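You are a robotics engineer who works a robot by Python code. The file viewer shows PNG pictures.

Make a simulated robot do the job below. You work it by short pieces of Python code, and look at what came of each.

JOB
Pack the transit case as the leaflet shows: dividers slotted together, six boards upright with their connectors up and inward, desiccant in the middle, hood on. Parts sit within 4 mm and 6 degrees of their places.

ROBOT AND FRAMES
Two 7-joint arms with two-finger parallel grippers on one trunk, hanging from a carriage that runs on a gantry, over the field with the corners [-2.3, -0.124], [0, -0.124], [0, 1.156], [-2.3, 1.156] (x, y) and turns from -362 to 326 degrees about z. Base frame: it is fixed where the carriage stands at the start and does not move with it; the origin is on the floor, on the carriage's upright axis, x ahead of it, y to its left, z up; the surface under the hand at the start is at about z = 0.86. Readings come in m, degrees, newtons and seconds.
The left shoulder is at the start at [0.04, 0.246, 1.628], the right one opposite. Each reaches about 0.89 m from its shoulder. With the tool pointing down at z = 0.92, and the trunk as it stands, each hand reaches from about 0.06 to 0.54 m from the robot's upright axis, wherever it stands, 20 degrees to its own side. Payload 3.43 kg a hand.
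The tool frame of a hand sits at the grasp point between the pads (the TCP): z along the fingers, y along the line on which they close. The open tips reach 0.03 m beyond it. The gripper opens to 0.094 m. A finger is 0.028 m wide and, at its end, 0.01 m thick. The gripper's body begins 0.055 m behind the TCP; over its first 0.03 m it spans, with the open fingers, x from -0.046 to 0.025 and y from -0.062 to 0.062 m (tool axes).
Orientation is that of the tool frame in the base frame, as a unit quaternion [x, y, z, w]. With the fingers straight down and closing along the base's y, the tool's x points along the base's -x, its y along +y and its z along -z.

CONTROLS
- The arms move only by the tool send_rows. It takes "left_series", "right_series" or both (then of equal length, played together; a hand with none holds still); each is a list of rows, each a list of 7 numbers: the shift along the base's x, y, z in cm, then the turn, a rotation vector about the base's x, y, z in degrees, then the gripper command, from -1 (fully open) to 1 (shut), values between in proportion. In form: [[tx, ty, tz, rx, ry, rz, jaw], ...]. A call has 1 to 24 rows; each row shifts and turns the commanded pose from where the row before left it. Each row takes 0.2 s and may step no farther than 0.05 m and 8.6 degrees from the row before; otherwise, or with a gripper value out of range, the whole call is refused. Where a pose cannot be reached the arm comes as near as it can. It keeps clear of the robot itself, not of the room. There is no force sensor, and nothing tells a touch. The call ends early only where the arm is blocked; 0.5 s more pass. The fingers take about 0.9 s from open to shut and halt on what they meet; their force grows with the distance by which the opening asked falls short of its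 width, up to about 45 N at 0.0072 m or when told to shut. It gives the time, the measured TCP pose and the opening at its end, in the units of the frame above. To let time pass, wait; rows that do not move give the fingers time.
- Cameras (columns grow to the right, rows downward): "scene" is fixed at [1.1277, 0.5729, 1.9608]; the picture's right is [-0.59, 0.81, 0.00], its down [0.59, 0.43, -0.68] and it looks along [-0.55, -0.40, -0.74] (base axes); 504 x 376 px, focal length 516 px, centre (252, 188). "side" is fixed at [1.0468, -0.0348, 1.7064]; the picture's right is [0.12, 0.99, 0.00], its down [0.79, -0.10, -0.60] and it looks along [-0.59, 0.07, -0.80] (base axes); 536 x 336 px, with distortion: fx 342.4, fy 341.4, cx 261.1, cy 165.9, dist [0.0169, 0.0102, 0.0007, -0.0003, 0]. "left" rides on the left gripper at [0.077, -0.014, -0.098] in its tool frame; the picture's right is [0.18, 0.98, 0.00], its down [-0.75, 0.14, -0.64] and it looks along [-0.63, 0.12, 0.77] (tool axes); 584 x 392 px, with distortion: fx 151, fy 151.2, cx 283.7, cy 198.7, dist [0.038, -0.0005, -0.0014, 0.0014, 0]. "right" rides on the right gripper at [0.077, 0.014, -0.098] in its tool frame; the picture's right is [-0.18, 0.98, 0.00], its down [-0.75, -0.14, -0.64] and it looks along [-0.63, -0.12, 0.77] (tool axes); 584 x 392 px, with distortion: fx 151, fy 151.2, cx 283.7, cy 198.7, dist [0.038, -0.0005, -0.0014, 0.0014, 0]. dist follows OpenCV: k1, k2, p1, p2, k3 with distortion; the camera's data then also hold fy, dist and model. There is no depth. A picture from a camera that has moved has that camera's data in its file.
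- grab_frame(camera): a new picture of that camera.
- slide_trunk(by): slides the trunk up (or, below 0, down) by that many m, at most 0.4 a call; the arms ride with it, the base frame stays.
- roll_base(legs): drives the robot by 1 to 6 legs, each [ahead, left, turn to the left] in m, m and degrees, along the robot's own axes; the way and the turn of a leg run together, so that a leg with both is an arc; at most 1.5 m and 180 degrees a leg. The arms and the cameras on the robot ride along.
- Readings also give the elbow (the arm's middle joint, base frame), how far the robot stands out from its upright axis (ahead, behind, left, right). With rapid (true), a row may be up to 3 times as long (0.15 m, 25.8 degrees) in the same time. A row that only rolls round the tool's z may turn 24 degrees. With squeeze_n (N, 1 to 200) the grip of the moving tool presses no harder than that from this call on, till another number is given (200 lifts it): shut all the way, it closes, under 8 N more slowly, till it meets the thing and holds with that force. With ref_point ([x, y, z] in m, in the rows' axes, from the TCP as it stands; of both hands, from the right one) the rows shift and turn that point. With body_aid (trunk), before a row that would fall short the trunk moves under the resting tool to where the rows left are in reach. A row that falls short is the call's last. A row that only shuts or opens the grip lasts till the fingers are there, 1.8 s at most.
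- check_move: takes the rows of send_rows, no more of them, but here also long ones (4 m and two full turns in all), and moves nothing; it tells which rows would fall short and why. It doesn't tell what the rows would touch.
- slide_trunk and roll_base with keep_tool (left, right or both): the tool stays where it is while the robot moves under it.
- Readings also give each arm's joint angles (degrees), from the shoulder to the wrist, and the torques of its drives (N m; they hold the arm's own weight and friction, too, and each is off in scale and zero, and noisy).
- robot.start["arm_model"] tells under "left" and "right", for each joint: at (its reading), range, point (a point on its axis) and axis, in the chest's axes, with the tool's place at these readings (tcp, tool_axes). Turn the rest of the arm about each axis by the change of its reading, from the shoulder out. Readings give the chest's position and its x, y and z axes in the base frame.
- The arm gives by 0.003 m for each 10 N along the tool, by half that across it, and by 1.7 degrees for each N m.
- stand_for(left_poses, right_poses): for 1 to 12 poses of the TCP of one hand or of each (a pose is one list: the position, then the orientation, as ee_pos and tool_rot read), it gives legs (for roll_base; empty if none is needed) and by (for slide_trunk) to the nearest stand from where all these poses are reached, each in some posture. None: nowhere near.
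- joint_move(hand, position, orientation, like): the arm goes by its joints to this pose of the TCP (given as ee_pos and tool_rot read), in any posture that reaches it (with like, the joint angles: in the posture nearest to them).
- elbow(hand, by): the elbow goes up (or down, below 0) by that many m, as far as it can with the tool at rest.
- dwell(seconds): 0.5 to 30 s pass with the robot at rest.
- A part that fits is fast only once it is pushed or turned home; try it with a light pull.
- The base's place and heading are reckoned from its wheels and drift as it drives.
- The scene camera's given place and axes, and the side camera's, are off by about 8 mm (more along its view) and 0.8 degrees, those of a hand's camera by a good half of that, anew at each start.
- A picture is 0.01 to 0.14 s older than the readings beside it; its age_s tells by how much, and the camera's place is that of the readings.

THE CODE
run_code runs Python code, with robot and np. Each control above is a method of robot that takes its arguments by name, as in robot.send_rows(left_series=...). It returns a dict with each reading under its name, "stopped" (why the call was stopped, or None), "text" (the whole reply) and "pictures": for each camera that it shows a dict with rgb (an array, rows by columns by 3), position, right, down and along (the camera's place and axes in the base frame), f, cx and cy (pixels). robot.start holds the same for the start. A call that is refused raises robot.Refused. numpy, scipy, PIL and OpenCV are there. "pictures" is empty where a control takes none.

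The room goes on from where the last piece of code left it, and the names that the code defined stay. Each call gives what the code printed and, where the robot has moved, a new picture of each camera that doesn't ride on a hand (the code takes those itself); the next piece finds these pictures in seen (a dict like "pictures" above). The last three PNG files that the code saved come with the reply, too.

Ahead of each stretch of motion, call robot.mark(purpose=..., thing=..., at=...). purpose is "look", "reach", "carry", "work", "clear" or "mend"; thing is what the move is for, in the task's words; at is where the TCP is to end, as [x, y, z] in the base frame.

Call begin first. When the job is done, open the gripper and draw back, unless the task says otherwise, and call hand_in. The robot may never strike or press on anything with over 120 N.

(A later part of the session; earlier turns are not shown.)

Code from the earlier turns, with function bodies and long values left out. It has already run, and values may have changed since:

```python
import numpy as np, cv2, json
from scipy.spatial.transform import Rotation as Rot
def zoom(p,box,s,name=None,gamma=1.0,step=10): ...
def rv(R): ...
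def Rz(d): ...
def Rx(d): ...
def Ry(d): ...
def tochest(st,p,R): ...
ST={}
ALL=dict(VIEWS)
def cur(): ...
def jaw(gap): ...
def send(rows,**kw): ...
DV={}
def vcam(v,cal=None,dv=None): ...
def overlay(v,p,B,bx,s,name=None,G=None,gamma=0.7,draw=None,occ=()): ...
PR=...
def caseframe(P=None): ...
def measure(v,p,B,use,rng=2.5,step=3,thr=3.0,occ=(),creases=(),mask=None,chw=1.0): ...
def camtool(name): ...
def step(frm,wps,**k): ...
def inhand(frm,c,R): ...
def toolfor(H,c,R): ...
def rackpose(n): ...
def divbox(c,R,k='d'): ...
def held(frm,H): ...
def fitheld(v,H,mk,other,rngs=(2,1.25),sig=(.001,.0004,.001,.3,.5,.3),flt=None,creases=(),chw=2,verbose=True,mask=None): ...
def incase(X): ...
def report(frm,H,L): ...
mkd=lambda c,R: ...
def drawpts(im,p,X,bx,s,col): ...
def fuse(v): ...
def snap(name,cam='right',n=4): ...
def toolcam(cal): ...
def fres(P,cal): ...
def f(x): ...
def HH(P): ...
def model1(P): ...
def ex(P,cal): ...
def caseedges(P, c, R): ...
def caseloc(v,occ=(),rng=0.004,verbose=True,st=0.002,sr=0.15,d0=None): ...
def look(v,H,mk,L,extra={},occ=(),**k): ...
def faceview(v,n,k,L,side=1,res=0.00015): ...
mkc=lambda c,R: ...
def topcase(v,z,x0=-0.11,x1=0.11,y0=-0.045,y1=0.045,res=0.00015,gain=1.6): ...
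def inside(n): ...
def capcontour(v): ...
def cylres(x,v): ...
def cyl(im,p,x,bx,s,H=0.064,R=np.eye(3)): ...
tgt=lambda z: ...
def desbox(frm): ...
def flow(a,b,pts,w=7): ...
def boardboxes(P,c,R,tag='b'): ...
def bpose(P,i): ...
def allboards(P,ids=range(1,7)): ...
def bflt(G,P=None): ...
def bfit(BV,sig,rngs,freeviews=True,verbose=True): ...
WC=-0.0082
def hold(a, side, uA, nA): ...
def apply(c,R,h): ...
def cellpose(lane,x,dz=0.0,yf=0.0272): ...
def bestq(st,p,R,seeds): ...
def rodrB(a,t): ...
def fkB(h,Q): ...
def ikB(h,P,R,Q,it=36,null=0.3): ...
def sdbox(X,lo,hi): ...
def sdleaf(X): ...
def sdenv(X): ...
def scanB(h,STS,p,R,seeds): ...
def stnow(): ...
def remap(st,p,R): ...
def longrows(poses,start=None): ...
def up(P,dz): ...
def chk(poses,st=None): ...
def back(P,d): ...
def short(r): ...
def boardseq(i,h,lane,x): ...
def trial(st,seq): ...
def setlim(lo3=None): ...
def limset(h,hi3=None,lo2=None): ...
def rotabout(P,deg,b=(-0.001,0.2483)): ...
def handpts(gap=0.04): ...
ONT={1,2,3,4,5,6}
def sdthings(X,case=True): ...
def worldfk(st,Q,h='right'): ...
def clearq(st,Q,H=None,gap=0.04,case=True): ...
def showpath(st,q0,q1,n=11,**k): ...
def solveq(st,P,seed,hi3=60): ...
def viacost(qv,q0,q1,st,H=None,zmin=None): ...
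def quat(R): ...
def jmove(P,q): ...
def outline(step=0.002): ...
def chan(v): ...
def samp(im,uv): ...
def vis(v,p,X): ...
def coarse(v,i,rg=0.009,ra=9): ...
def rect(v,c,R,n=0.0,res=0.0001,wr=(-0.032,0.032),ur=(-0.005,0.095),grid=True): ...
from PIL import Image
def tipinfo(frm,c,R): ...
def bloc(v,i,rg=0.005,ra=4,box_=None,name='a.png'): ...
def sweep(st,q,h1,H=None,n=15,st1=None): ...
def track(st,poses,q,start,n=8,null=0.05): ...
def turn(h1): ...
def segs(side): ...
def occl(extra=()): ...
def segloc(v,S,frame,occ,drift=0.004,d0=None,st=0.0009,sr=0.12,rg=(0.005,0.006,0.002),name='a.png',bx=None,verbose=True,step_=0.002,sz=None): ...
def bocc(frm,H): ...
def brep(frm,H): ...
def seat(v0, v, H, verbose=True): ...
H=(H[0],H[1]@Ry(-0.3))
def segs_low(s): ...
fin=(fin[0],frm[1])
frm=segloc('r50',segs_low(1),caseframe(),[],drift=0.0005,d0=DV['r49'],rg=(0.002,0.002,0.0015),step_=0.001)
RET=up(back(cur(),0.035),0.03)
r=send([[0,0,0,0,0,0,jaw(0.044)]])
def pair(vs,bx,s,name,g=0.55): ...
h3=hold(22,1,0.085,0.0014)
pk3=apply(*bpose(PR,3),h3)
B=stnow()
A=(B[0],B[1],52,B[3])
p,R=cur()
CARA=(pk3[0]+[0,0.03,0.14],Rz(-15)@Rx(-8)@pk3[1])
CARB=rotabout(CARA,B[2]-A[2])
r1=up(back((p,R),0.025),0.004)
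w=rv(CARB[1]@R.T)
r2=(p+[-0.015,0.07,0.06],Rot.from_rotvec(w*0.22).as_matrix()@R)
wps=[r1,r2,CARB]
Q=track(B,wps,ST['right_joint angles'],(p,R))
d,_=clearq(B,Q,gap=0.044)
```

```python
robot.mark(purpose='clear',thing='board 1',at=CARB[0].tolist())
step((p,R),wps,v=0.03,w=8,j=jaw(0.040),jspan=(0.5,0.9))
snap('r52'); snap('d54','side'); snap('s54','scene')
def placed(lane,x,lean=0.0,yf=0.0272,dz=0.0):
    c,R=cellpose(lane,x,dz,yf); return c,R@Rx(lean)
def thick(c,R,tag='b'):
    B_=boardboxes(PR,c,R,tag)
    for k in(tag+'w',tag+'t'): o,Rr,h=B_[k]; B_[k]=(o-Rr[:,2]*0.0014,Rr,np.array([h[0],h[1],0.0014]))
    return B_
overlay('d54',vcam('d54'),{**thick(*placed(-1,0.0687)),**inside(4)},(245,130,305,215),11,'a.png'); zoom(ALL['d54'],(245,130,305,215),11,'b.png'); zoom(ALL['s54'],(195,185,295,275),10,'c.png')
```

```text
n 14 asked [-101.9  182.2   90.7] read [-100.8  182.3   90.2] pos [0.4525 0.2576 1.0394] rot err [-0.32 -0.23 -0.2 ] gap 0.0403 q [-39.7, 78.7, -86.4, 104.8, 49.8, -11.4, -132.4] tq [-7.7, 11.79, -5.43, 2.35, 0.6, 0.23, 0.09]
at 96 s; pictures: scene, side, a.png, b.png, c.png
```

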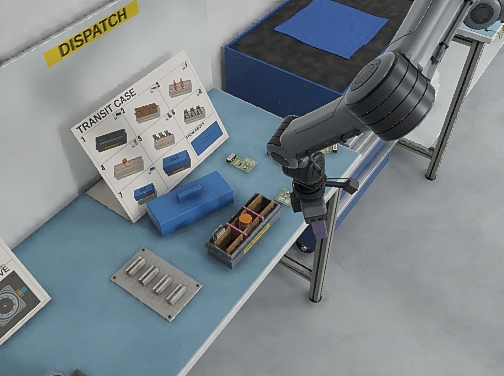

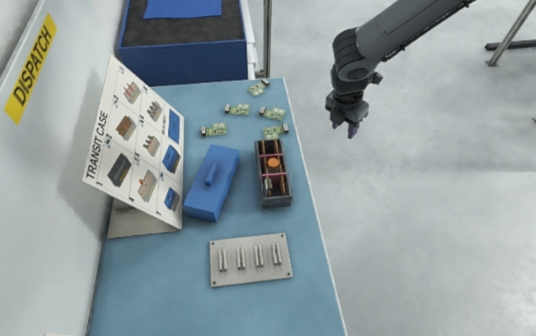

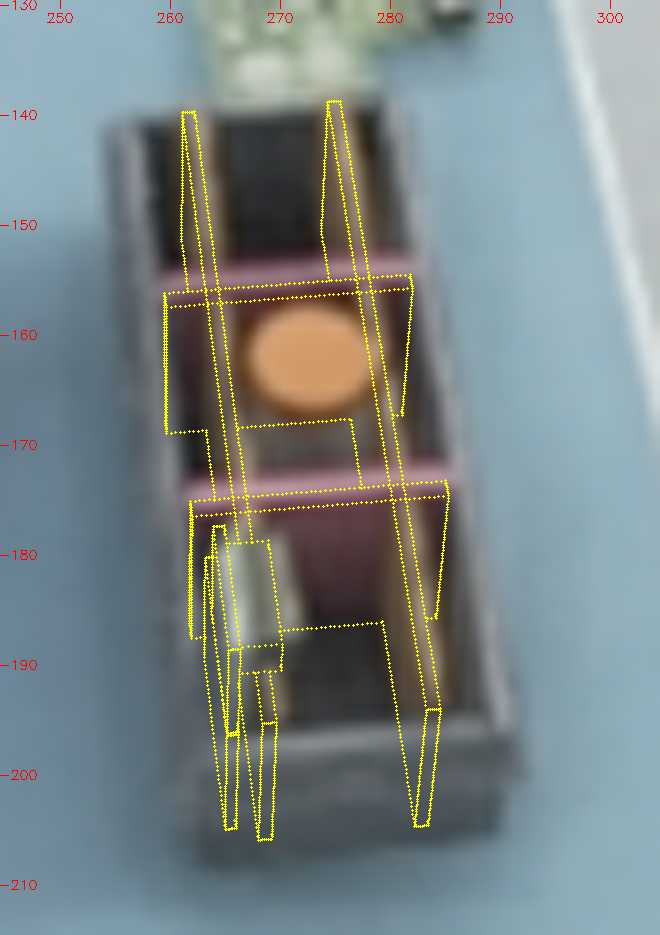

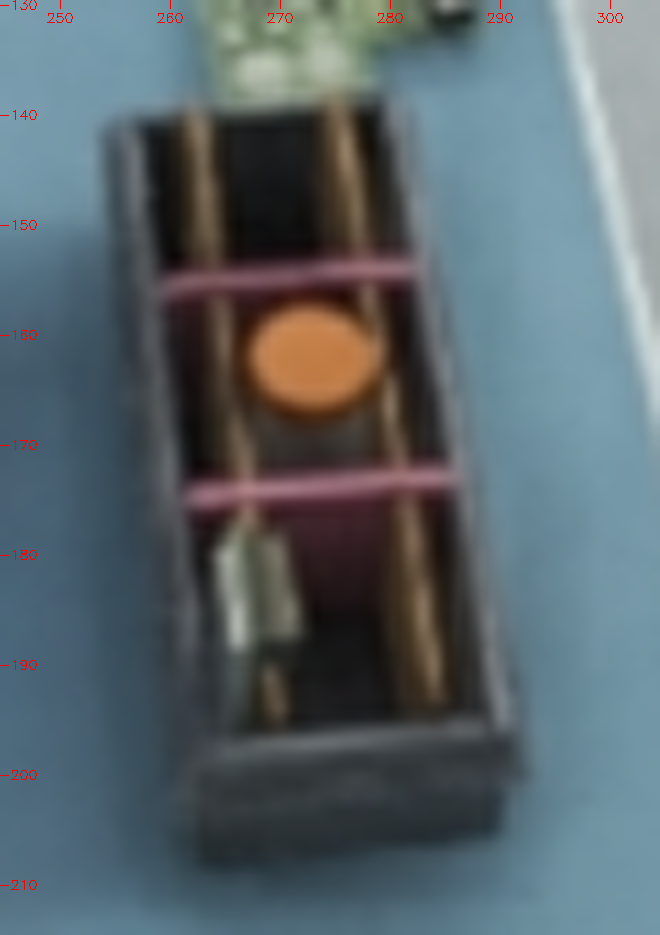

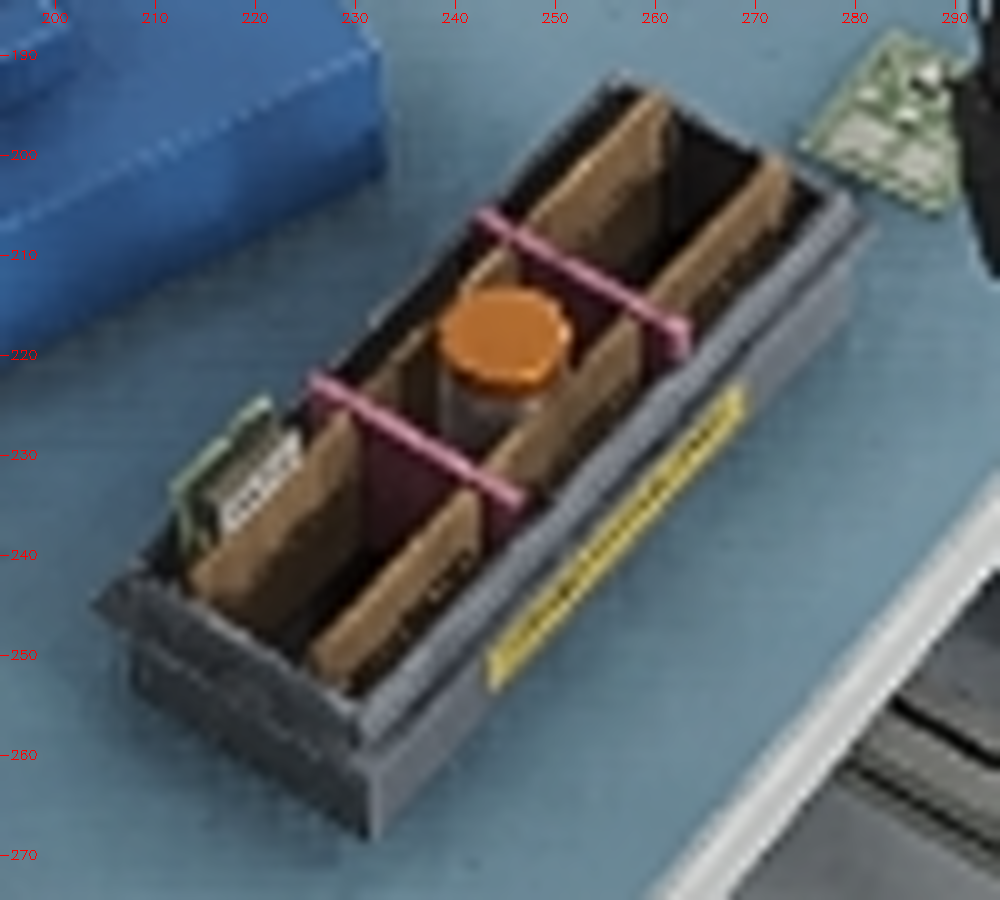

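```python
def gopre(i,h,off,via=()):
    pk=apply(*bpose(PR,i),h); pre=(pk[0]+off,pk[1]); wps=list(via)+[pre]; c=short(chk(wps+[pk])); print(c)
    Q=track(stnow(),wps,ST['right_joint angles'],cur()); d,_=clearq(stnow(),Q); print({k:int(v.min()*1000) for k,v in d.items() if v.min()<0.05})
    if c=='OK' and min(v.min() for v in d.values())>0.008: step(cur(),wps,v=0.03,w=7); return True
robot.mark(purpose='reach',thing='board 2',at=pk3[0].tolist())
r=turn(52); snap('r53')
if not r['stopped'] and gopre(3,h3,np.array([0,0,0.018])): frm=bloc('r54',3,0.008,4)
```

```text
None t 98.3 [-0.0028, 0.2461, 53.1] [-0.0007, 0.2491, 1.5888] [ 0.2796 -0.1062  1.0387]
OK
{'env': 19, 'b3': 10}
n 6 asked [  -7.1  -36.  -120.8] read [  -5.3  -36.9 -122.9] pos [ 0.2743 -0.1431  0.9158] rot err [ 0.1  -0.11  0.1 ] gap 0.0403 q [-35.3, 56.2, -84.9, 64.5, 47.2, 9.7, -133.2] tq [-9.68, 12.35, -4.27, 0.9, 0.65, 0.18, 0.01]
coarse r54 3 49.0 [2.4 1.  0. ] 1.0
b3x 0.2666(0.8), b3y -0.0577(0.8), b3a 180.4601(3.4)
r54 [-0.  -0.   0.5] [0.01 0.01 0.  ]
A [-6.4 87.3 18.6] B [-6.5 61.4 29.2] w off 1.8 tilt 22.1 y axis [0.31 0.12]
at 100 s; pictures: scene, side, a.png
```

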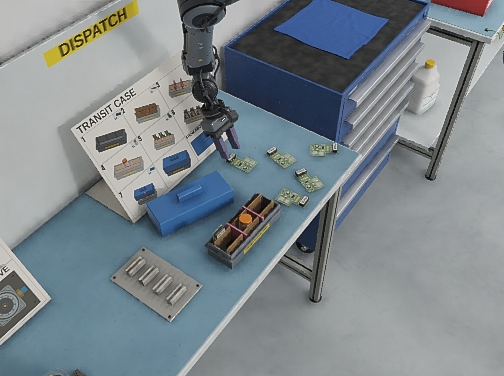

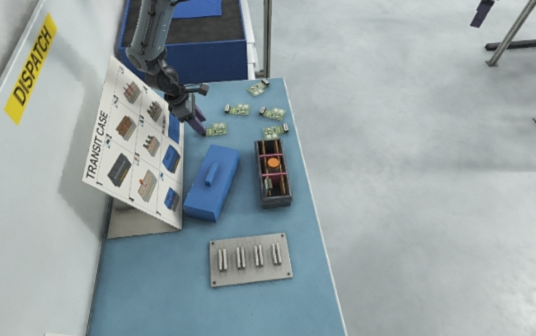

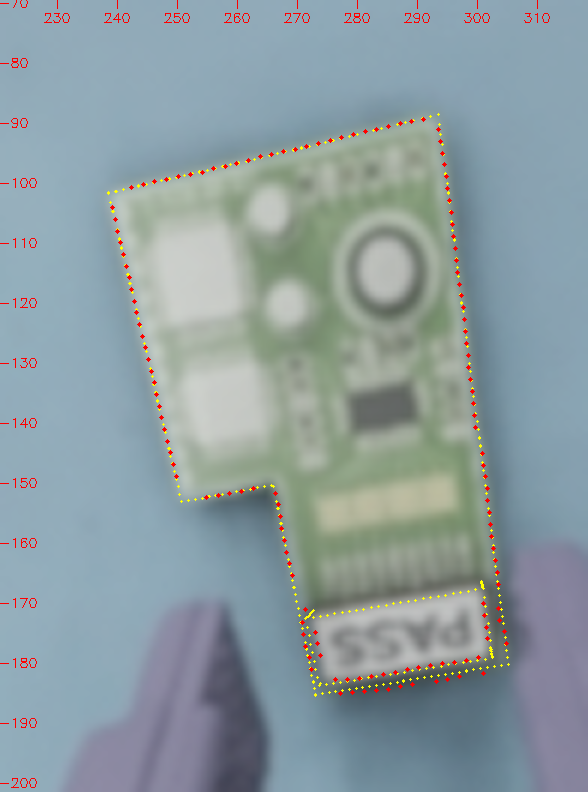

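```python
def tips(frm,i):
    c,R=bpose(PR,i); p=(frm[0]-c)@R; Rt=R.T@frm[1]; T=p+0.03*Rt[:,2]; cs=sorted([T+0.014*Rt[:,0],T-0.014*Rt[:,0]],key=lambda x:x[2]); return cs[0]*1000,cs[1]*1000,(T[0]-WC)*1000
def shut():
    r=send([[0,0,0,0,0,0,1.0]],squeeze_n=20); print('gap',ST['right_finger_gap'],cur()[0],ST['right_joint torques'],r['t'])
h3=hold(22,1,0.0855,0.0014); pk3=apply(*bpose(PR,3),h3)
step(frm,[pk3],v=0.009); frm=bloc('r55',3,0.003,2); A_,B_,wo=tips(frm,3)
if abs(wo)<2.2 and 0.6<A_[2]+max(0,A_[1]-84.3)*0.4<3.0 and 58.3<B_[1]<61.5:
    shut(); frm=bloc('r56',3,0.003,2)
```

```text
n 2 asked [  1.9   1.9 -17.2] read [  1.8   3.5 -16.1] pos [ 0.2761 -0.1396  0.8997] rot err [-0.16  0.3  -0.32] gap 0.0403 q [-33.9, 53.7, -84.3, 60.3, 45.2, 11.1, -132.1] tq [-9.9, 11.78, -4.07, 0.32, 0.64, 0.18, 0.07]
coarse r55 3 52.0 [0. 2. 0.] 0.0
b3x 0.2663(0.8), b3y -0.0561(0.8), b3a 180.5844(3.1)
r55 [0.  0.  0.5] [-0.01 -0.01  0.  ]
A [-8.5 85.5  1.6] B [-8.7 59.5 12. ] w off -0.4 tilt 21.9 y axis [ 0.43 -0.23]
gap 0.0301 [ 0.2754 -0.1412  0.8986] [-10.18, 11.94, -3.56, 0.32, 0.8, 0.27, 0.05] 102.0
coarse r56 3 52.0 [ 0. -2.  0.] 0.0
b3x 0.2657(0.8), b3y -0.0576(0.8), b3a 180.3244(3.5)
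r56 [-0.  -0.   1.2] [0.02 0.02 0.  ]
A [-8.6 85.9  1.5] B [-8.7 59.9 12. ] w off -0.5 tilt 21.9 y axis [ 0.17 -0.31]
at 102 s; pictures: scene, side, a.png
```

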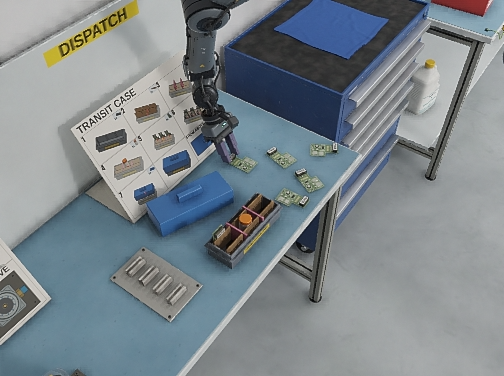

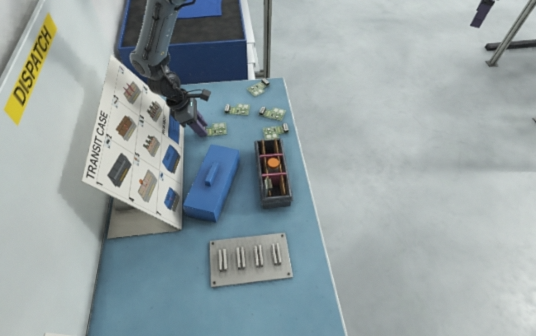

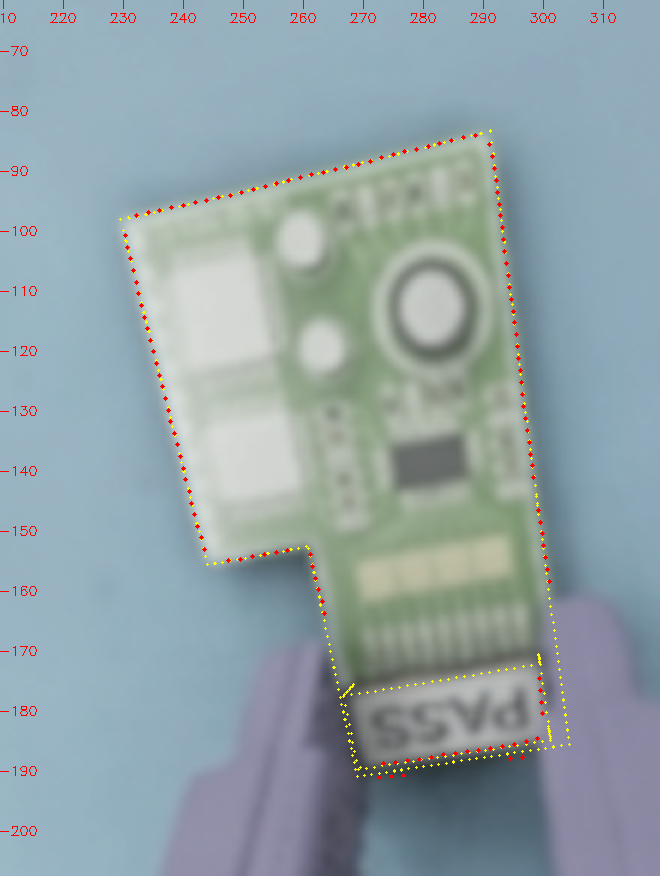

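```python
def carry(i,H,lane,x,CAR,hd,dz=0.064,name='board'):
    p0,R0=cur(); A=stnow(); ONT.discard(i); w=rv(CAR[1]@R0.T); fr=lambda f:Rot.from_rotvec(w*f).as_matrix()@R0
    lift=[(p0+[0,0,0.022]+0.03*(CAR[0]-p0),R0),(p0+(CAR[0]-p0)*[0.45,0.45,0.68],fr(0.45)),CAR]
    hov=toolfor(H,*cellpose(lane,x,dz,0.028)); plc=toolfor(H,*cellpose(lane,x)); B=(A[0],A[1],hd,A[3])
    c=short(chk(lift+[remap(B,*P) for P in(up(hov,0.02),hov,plc,up(plc,-0.006))])); Q=track(A,lift,ST['right_joint angles'],(p0,R0))
    sw=sweep(A,Q[-1],hd,H)[0]; print(c,'lift',np.round(np.min(list(clearq(A,Q,H)[0].values()),0)*1000)[::3],'sweep',sw)
    if c!='OK' or sw.min()<25: return False
    robot.mark(purpose='carry',thing=name,at=plc[0].tolist())
    step((p0,R0),lift,v=0.035,w=7); r=turn(hd)
    if r['stopped']: return False
    p,R=cur(); w=rv(hov[1]@R.T); fr=lambda f:Rot.from_rotvec(w*f).as_matrix()@R
    m1=(p+0.7*(hov[0]-p),fr(0.75)); m1[0][2]=max(m1[0][2],hov[0][2]+0.04); m2=(hov[0]+[0,-0.004*lane,0.02],fr(0.98))
    wps=[m1,m2,hov]; c=short(chk(wps+[plc])); Q=track(stnow(),wps,ST['right_joint angles'],(p,R)); print(c,np.round(np.min(list(clearq(stnow(),Q,H)[0].values()),0)*1000))
    if c!='OK': return False
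    step((p,R),wps,v=0.035,w=8); return True
H=inhand(frm,*bpose(PR,3)); p0,R0=cur()
if carry(3,H,-1,-0.0685,(p0+[0,0.03,0.16],Rz(-22)@Rx(-12)@R0),104,name='board 2'):
    snap('r57'); H2=seat('r56','r57',H)
    frm=segloc('r57',segs(1),caseframe(),occl(bocc(camtool('r57'),H)),d0=DV['r48']); brep(frm,H); brep(frm,H2)
```

```text
OK lift [ -1.   7.  17.  33.  60.  74.  87.  95. 102.] sweep [102  80  63  55  55  55  55  55  60  65  71  79  90 108 128]
n 7 asked [  0.  30. 160.] read [ -1.3  31.4 162. ] pos [ 0.2741 -0.1098  1.0606] rot err [-0.04 -0.23  0.01] gap 0.0301 q [-42.3, 81.4, -85.7, 110.5, 50.1, -16.2, -127.2] tq [-6.98, 11.88, -5.48, 2.83, 0.55, 0.07, 0.01]
None t 106.5 [0.0002, 0.2474, 104.5] [-0.0007, 0.2491, 1.5888] [0.4503 0.2393 1.0611]
OK [132. 119. 108.  99.  84.  71.  51.  29.  12.   8.   6.   4.   3.   1.  -0.  -1.  -3.  -5.  -7. -10. -12. -14. -17. -19. -20.]
n 12 asked [ -34.5 -165.3  -47.9] read [ -35.1 -164.1  -49.9] pos [0.4152 0.0752 1.0112] rot err [0.33 0.07 0.1 ] gap 0.0301 q [-18.2, 56.3, -75.0, 80.1, -61.6, -3.5, -67.6] tq [-6.4, 12.05, -2.68, 2.79, -1.78, 0.29, 0.11]
seat change mm [ 0.14 -0.13  0.31] deg [ 0.11 -0.49 -0.27] rms 0.34
r57 dv [ 1.2 -3.8 -0.3] [-0.1   0.19 -0.42] sd [0.3 0.3 0.3] good 158/213 res [('nl', -0.1), ('fl', 0.7), ('nl', -0.2), ('fl', 0.4), ('fl', 0.6), ('ct', 0.2), ('ct', -0.7), ('ct', 0.3), ('ct', -0.3), ('cv', 0.5), ('ce', -0.8), ('ct', -0.1), ('ct', 0.2), ('ct', -0.1), ('ct', 0.3), ('de', 0.4), ('rim', 0.3)]
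foot corners, top (case mm) [[-43.0, -30.2, 64.6], [-95.4, -29.8, 64.9], [-68.7, -30.2, 148.7]]
foot corners, top (case mm) [[-42.8, -30.2, 64.6], [-95.2, -29.4, 64.6], [-69.0, -29.8, 148.6]]
at 109 s; pictures: scene, side, a.png
```

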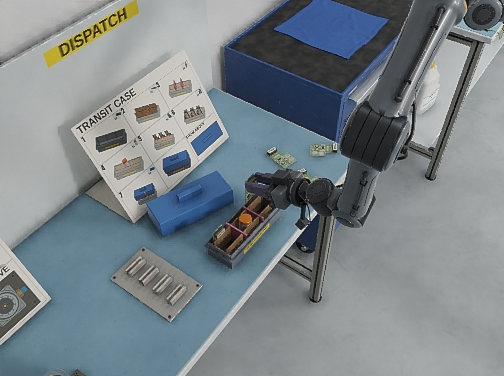

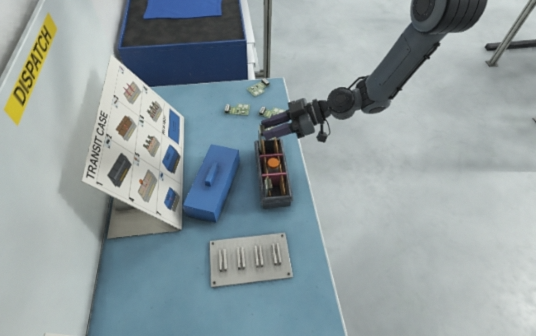

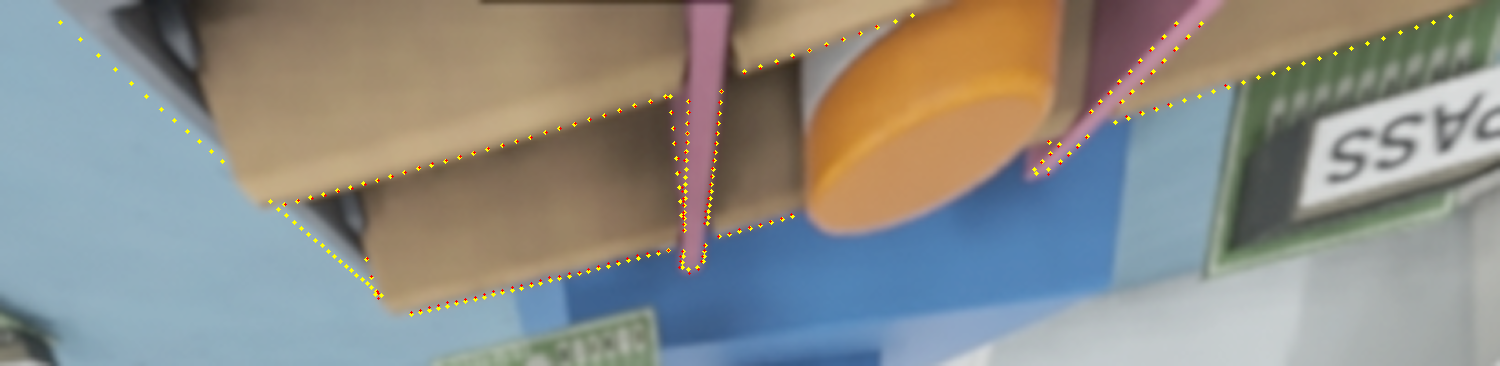

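```python
def insert(frm,H,lane,x,dzf=0.002):
    w=[toolfor(H,*cellpose(lane,x,dz,yf)) for dz,yf in((0.055,0.0276),(0.035,0.0274),(dzf,0.0271))]
    step(frm,w,v=0.011)
H=(H[0],H[1]@Ry(-0.3))
overlay('r57',vcam('r57'),thick(*placed(-1,0.0687,0,0.0275,-0.001)),(400,0,584,110),8,'b.png')
insert(frm,H,-1,-0.0685); snap('r58')
frm=segloc('r58',segs_low(1),caseframe(),[],drift=0.001,d0=DV['r57'],rg=(0.003,0.003,0.002),step_=0.001,bx=(150,60,584,210)); brep(frm,H)
```

```text
n 7 asked [ -0.1   3.2 -60.3] read [  0.    1.8 -59.6] pos [0.4152 0.077  0.9516] rot err [-0.26 -0.24  0.21] gap 0.0301 q [-13.2, 44.9, -77.9, 59.8, -63.0, 0.1, -75.0] tq [-5.5, 10.9, -2.42, 1.57, -1.86, 0.16, 0.13]
r58 dv [ 2.4 -2.3  0.3] [-0.15  0.14 -0.25] sd [0.2 0.3 0.2] good 309/328 res [('cend', -0.2), ('cend', -0.1), ('cend', 0.4), ('cend', -0.3), ('nl', 0.4), ('nl', 0.3), ('nl', 0.2), ('rim', -0.6)]
foot corners, top (case mm) [[-40.4, -27.9, 5.4], [-92.8, -27.8, 5.3], [-66.8, -27.3, 89.4]]
at 111 s; pictures: scene, side, b.png, a.png
```

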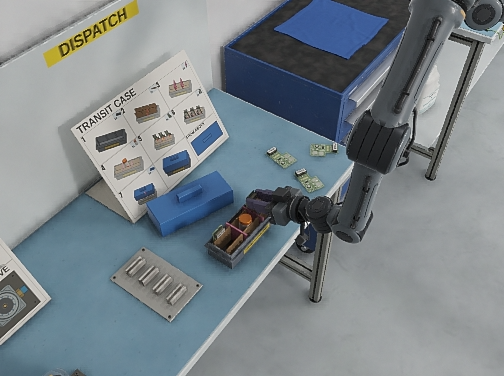

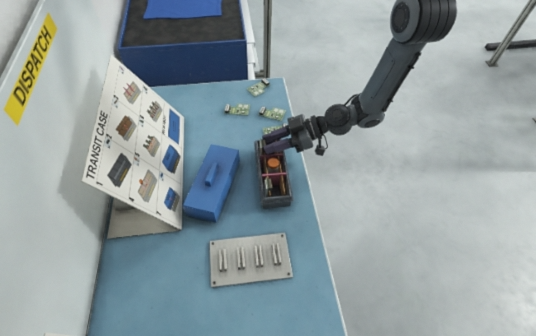

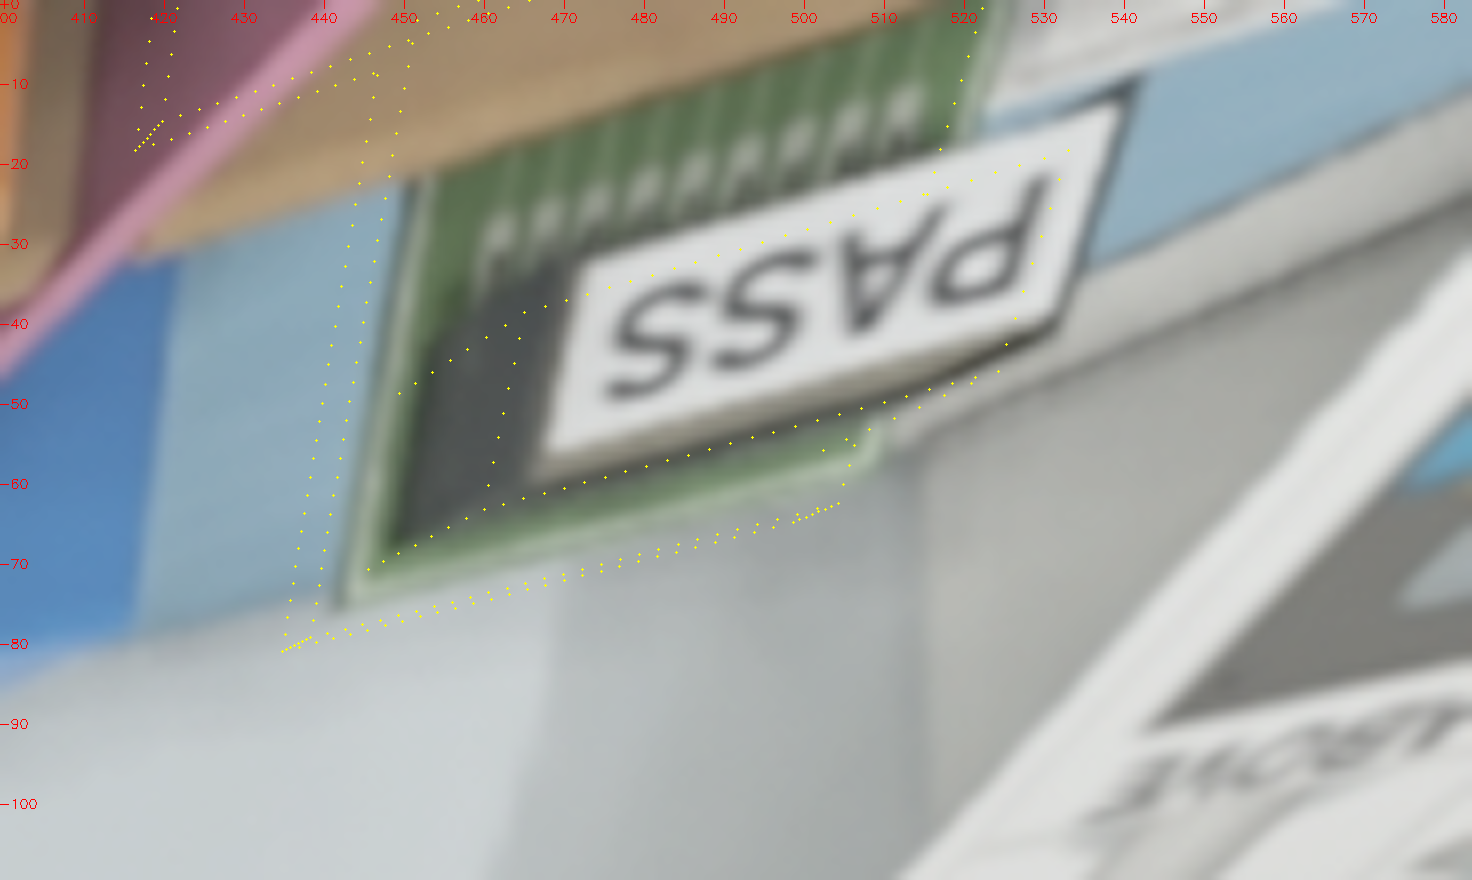

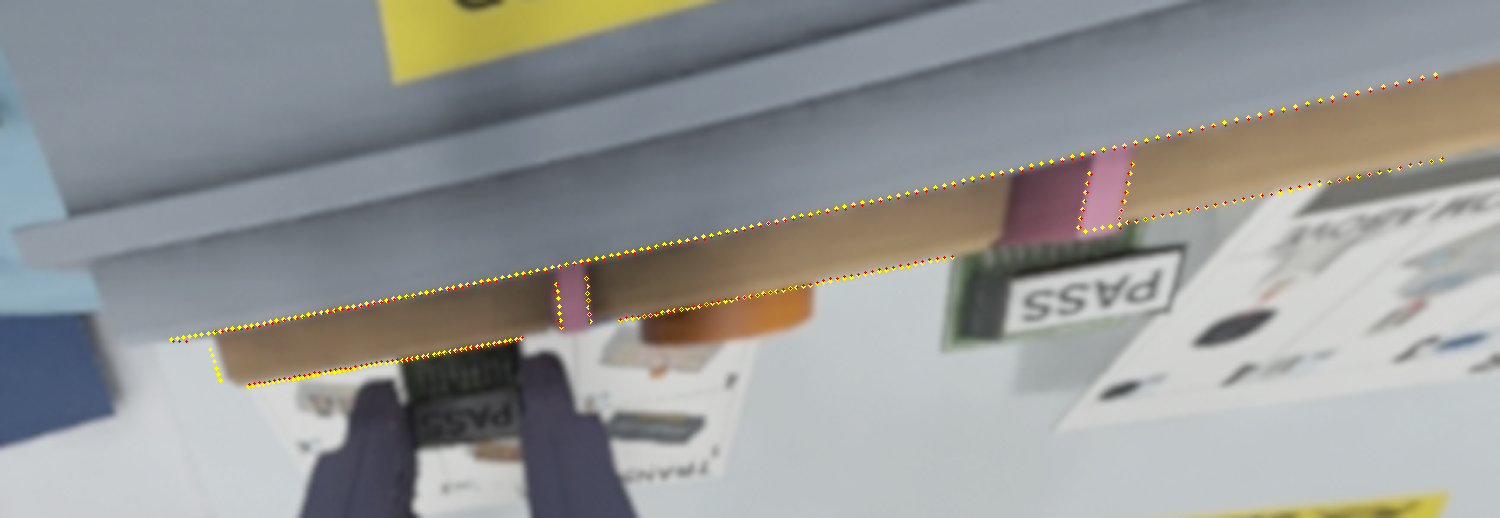

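```python
fin=toolfor(H,*cellpose(-1,-0.0676,-0.0007,0.0271)); fin=(fin[0],frm[1])
step(frm,[fin]); snap('r59'); frm=segloc('r59',segs_low(1),caseframe(),[],drift=0.0005,d0=DV['r58'],rg=(0.002,0.002,0.0015),step_=0.001,name=None); brep(frm,H)
ft=incase(held(frm,H)[0])*1000
if ft[2]<3.6 and abs(abs(ft[1])-27.2)<1.4 and abs(ft[0]+67.6)<2:
    robot.mark(purpose='clear',thing='board 2',at=up(back(cur(),0.035),0.03)[0].tolist())
    r=send([[0,0,0,0,0,0,jaw(0.044)]]); print(ST['right_finger_gap'],r['t']); snap('r60'); pair(['r59','r60'],(245,140,325,205),10,'a.png')
```

```text
n 1 asked [-0.8  0.2 -3.4] read [-0.1  0.3 -3.3] pos [0.4151 0.0773 0.9483] rot err [ 0.15 -0.09  0.31] gap 0.0301 q [-12.9, 44.2, -78.1, 58.6, -63.0, 0.4, -75.4] tq [-6.23, 11.21, -2.06, 1.53, -1.87, 0.21, 0.07]
r59 dv [ 1.4 -2.5 -0.2] [-0.16  0.16 -0.29] sd [0.2 0.3 0.2] good 322/338 res [('cend', -0.3), ('cend', 0.1), ('cend', 0.5), ('cend', -0.5), ('nl', 0.0), ('nl', 0.4), ('nl', -0.0), ('rim', -0.4)]
foot corners, top (case mm) [[-41.6, -27.9, 2.0], [-94.0, -27.9, 1.9], [-67.9, -27.4, 85.9]]
0.044 112.4
at 112 s; pictures: scene, side, a.png
```

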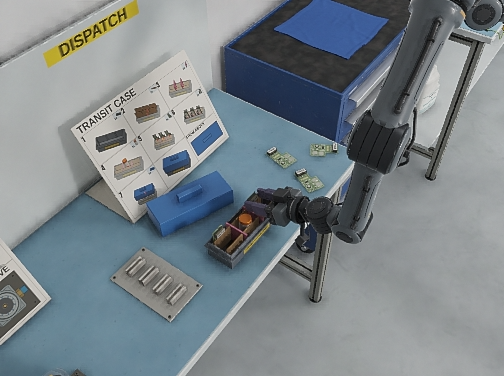

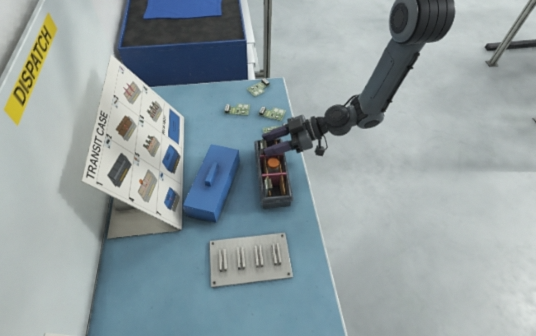

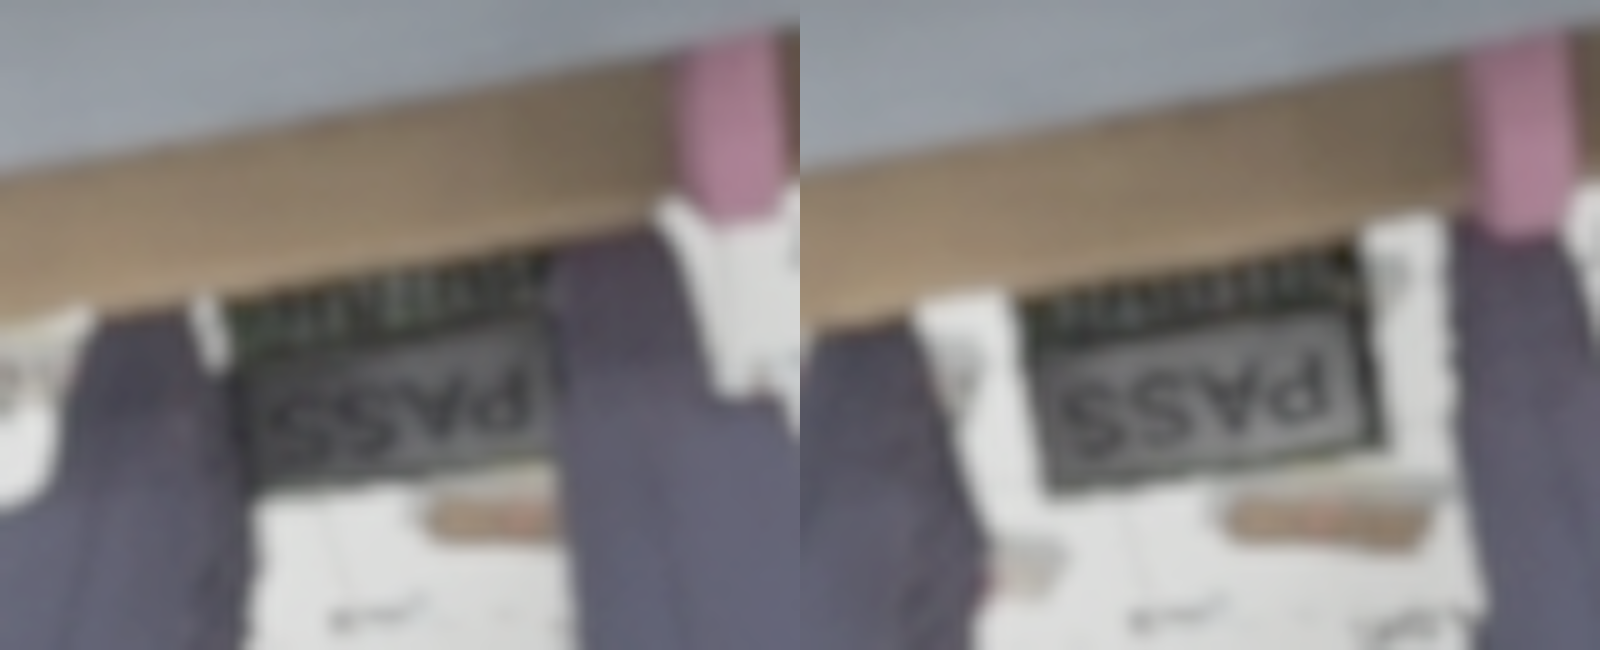

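```python
h2=hold(19,1,0.0915,-0.0005); pk2=apply(*bpose(PR,2),h2); B=stnow()
for hd in(40,50,55,60):
    A=(B[0],B[1],hd,B[3]); out=[]
    for P in(pk2,up(pk2,0.05),(pk2[0]+[0.03,0.0,0.14],Rz(-15)@Rx(-8)@pk2[1])):
        limset('right',60,-15); pc,Rc=tochest(A,*P); q,e,m,_=ikB('right',pc[None],Rc[None],[[-25,65,-90,75,40,10,-140]]); limset('right'); out.append((np.round(q[0]).astype(int).tolist(),int(m[0]),int(1000*min(v[0] for k,v in clearq(A,q)[0].items() if k!='b2'))))
    print(hd,out)
def retreat(CARA,hd,after,go=True,gap=0.040,name='board',rise=0.004):
    B=stnow(); A=(B[0],B[1],hd,B[3]); p,R=cur(); CARB=rotabout(CARA,B[2]-hd)
    r1=up(back((p,R),0.025),rise); w=rv(CARB[1]@R.T); r2=(r1[0]+0.3*(CARB[0]-r1[0])+[0,0,0.022],Rot.from_rotvec(w*0.22).as_matrix()@R)
    wps=[r1,r2,CARB]; c=short(chk(wps+[remap(A,*P) for P in after])); Q=track(B,wps,ST['right_joint angles'],(p,R)); d,_=clearq(B,Q,gap=0.044); sw=sweep(B,Q[-1],hd)[0]
    print(CARB[0],c,np.round(Q[-1]),{k:np.round(v*1000).astype(int)[::2].tolist() for k,v in d.items() if v.min()<0.05},sw)
    if not go or c!='OK' or sw.min()<25: return False
    robot.mark(purpose='clear',thing=name,at=CARB[0].tolist())
    step((p,R),wps,v=0.03,w=8,j=jaw(gap),jspan=(0.5,0.9)); return True
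CARA=(pk2[0]+[0.02,-0.02,0.135],Rz(-10)@Rx(-5)@pk2[1])
retreat(CARA,50,[up(pk2,0.02),pk2,up(pk2,0.04),CARA],go=False)
```

```text
40 [([-19, 57, -95, 84, 39, -11, -140], 32, 0), ([-20, 65, -96, 95, 42, -14, -144], 28, 49), ([-23, 79, -94, 118, 44, -28, -138], 25, 139)]
50 [([-27, 51, -93, 77, 48, -11, -134], 36, 0), ([-29, 57, -95, 89, 52, -14, -139], 31, 49), ([-30, 71, -96, 113, 56, -27, -135], 27, 139)]
55 [([-31, 46, -92, 73, 51, -11, -131], 32, 0), ([-33, 53, -94, 85, 56, -14, -136], 27, 49), ([-35, 67, -96, 110, 61, -27, -133], 22, 139)]
60 [([-35, 42, -91, 69, 54, -11, -128], 29, 0), ([-37, 48, -93, 81, 60, -14, -133], 24, 49), ([-39, 62, -95, 107, 65, -26, -131], 18, 139)]
[0.3832 0.2168 1.0328] OK [ -36.   69.  -93.  108.   58.  -20. -138.] {'env': [33, 38, 44, 51, 57, 80, 90, 99, 108, 111, 119, 131, 136], 'case': [-26, -23, -20, -17, -13, -4, 4, 13, 26, 44, 56, 73, 96]} [ 97  77  62  53  50  50  50  51  56  69  83 102 125 124 126]
at 112 s; pictures: scene, side
```

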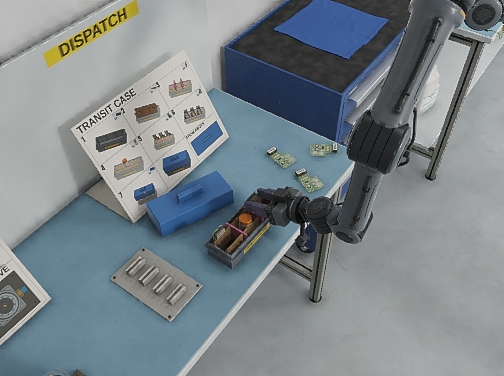

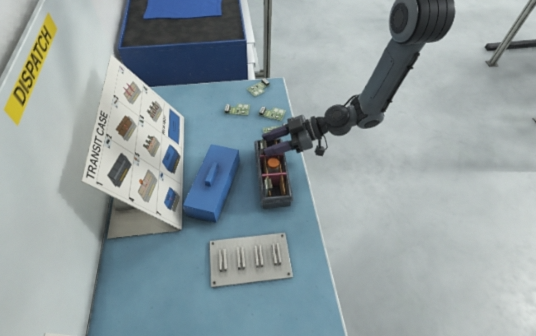

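```python
if retreat(CARA,50,[up(pk2,0.02),pk2,up(pk2,0.04),CARA],name='board 2'):
    snap('d55','side'); zoom(ALL['d55'],(245,125,305,215),10,'b.png')
    robot.mark(purpose='reach',thing='board 3',at=pk2[0].tolist())
    r=turn(50); snap('r61')
    if not r['stopped'] and gopre(2,h2,np.array([0,0,0.019])): frm=bloc('r62',2,0.008,4)
```

```text
[0.3832 0.2168 1.0328] OK [ -36.   69.  -93.  108.   58.  -20. -138.] {'env': [33, 38, 44, 51, 57, 80, 90, 99, 108, 111, 119, 131, 136], 'case': [-26, -23, -20, -17, -13, -4, 4, 13, 26, 44, 56, 73, 96]} [ 97  77  62  53  50  50  50  51  56  69  83 102 125 124 126]
n 13 asked [-31.9 139.6  84.5] read [-32.  140.2  85.3] pos [0.3831 0.2174 1.0336] rot err [ 0.13  0.12 -0.24] gap 0.0401 q [-41.4, 69.2, -86.6, 108.1, 56.5, -19.2, -139.0] tq [-9.2, 9.66, -5.33, 3.46, 0.53, 0.16, 0.09]
None t 118.2 [0.0016, 0.2503, 51.5] [-0.0006, 0.249, 1.5888] [ 0.2049 -0.0769  1.0336]
OK
{'env': 18, 'b2': 14}
n 6 asked [ -28.8   13.9 -116.8] read [ -28.8   14.9 -118.9] pos [ 0.1761 -0.062   0.9147] rot err [-0.25 -0.03 -0.02] gap 0.0401 q [-34.4, 51.8, -84.7, 81.5, 47.0, -10.1, -138.1] tq [-9.71, 9.78, -4.29, 3.07, 0.52, 0.13, 0.04]
coarse r62 2 53.0 [2. 2. 0.] 0.0
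b2x 0.1900(0.8), b2y 0.0270(0.8), b2a 166.7534(3.2)
r62 [-0.  -0.   0.4] [0.02 0.   0.  ]
A [-7.4 94.1 17.1] B [-7.2 67.6 26.1] w off 0.9 tilt 18.8 y axis [-0.27  0.12]
at 120 s; pictures: scene, side, b.png, a.png
```

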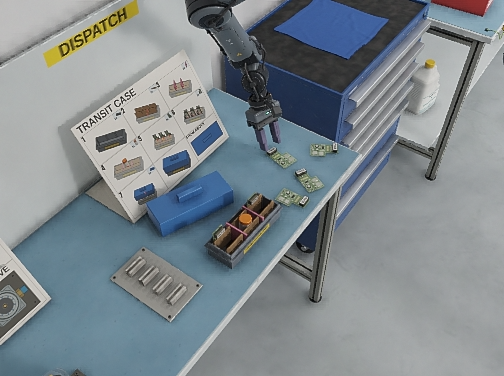

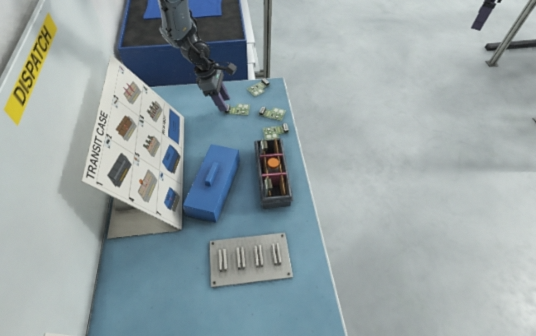

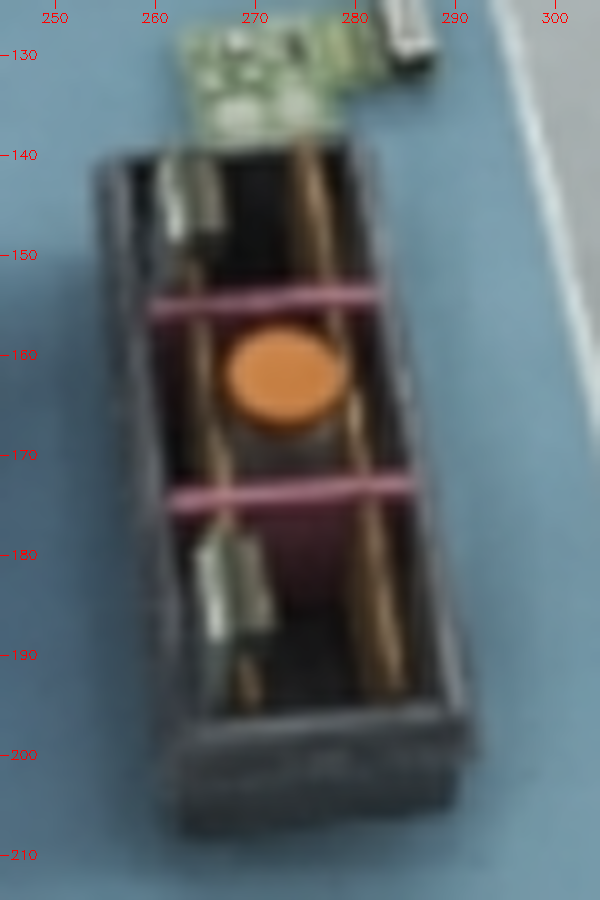

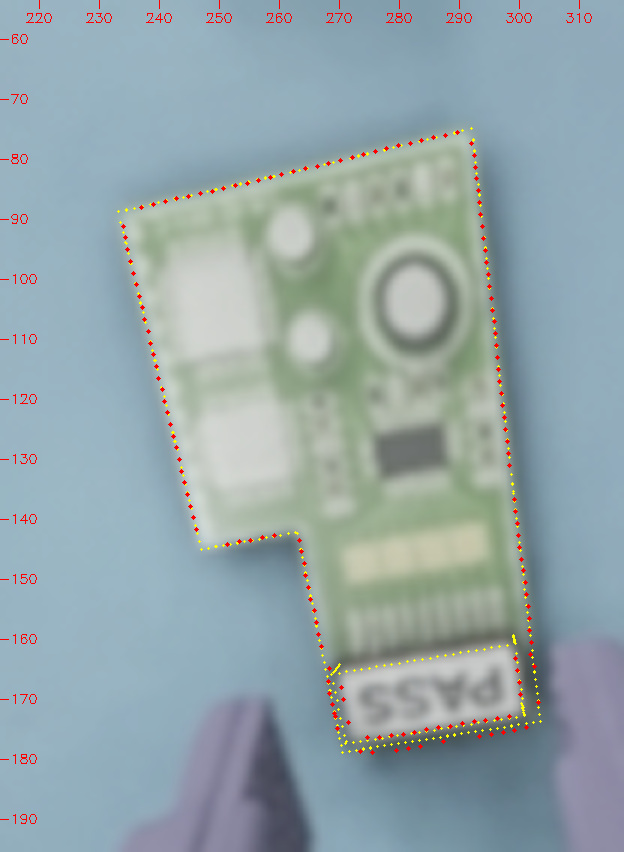

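```python
h2=hold(19,1,0.0917,-0.0003); pk2=apply(*bpose(PR,2),h2)
step(frm,[pk2],v=0.009); frm=bloc('r63',2,0.003,2); A_,B_,wo=tips(frm,2)
if abs(wo)<2.2 and -1.2<A_[2]<0.7 and 64.3<B_[1]<66.5:
    shut(); frm=bloc('r64',2,0.003,2)
```

```text
n 2 asked [  1.4   2.1 -17.4] read [ -0.2   1.2 -17.4] pos [ 0.1759 -0.0608  0.8973] rot err [0.12 0.26 0.29] gap 0.0401 q [-33.3, 49.6, -84.2, 77.2, 45.2, -8.4, -136.4] tq [-9.67, 9.62, -4.04, 3.04, 0.65, 0.13, 0.02]
coarse r63 2 56.0 [-1. -1.  0.] 0.0
b2x 0.1889(0.8), b2y 0.0265(0.8), b2a 166.8353(3.0)
r63 [ 0.  -0.   1.3] [ 0.01  0.01 -0.  ]
A [-8.  91.2  0.1] B [-8.  64.8  9.3] w off 0.2 tilt 19.2 y axis [-0.19 -0.32]
gap 0.0302 [ 0.1783 -0.0597  0.8986] [-9.43, 9.51, -4.08, 2.96, 0.59, 0.18, 0.07] 122.1
coarse r64 2 55.0 [0.4 0.1 0. ] 1.0
b2x 0.1891(0.8), b2y 0.0263(0.8), b2a 167.1348(3.4)
r64 [-0.   0.   1.1] [-0.    0.01  0.  ]
A [-8.4 90.6  1.2] B [-8.5 64.2 10.3] w off -0.3 tilt 19.1 y axis [ 0.17 -0.23]
at 122 s; pictures: scene, side, a.png
```

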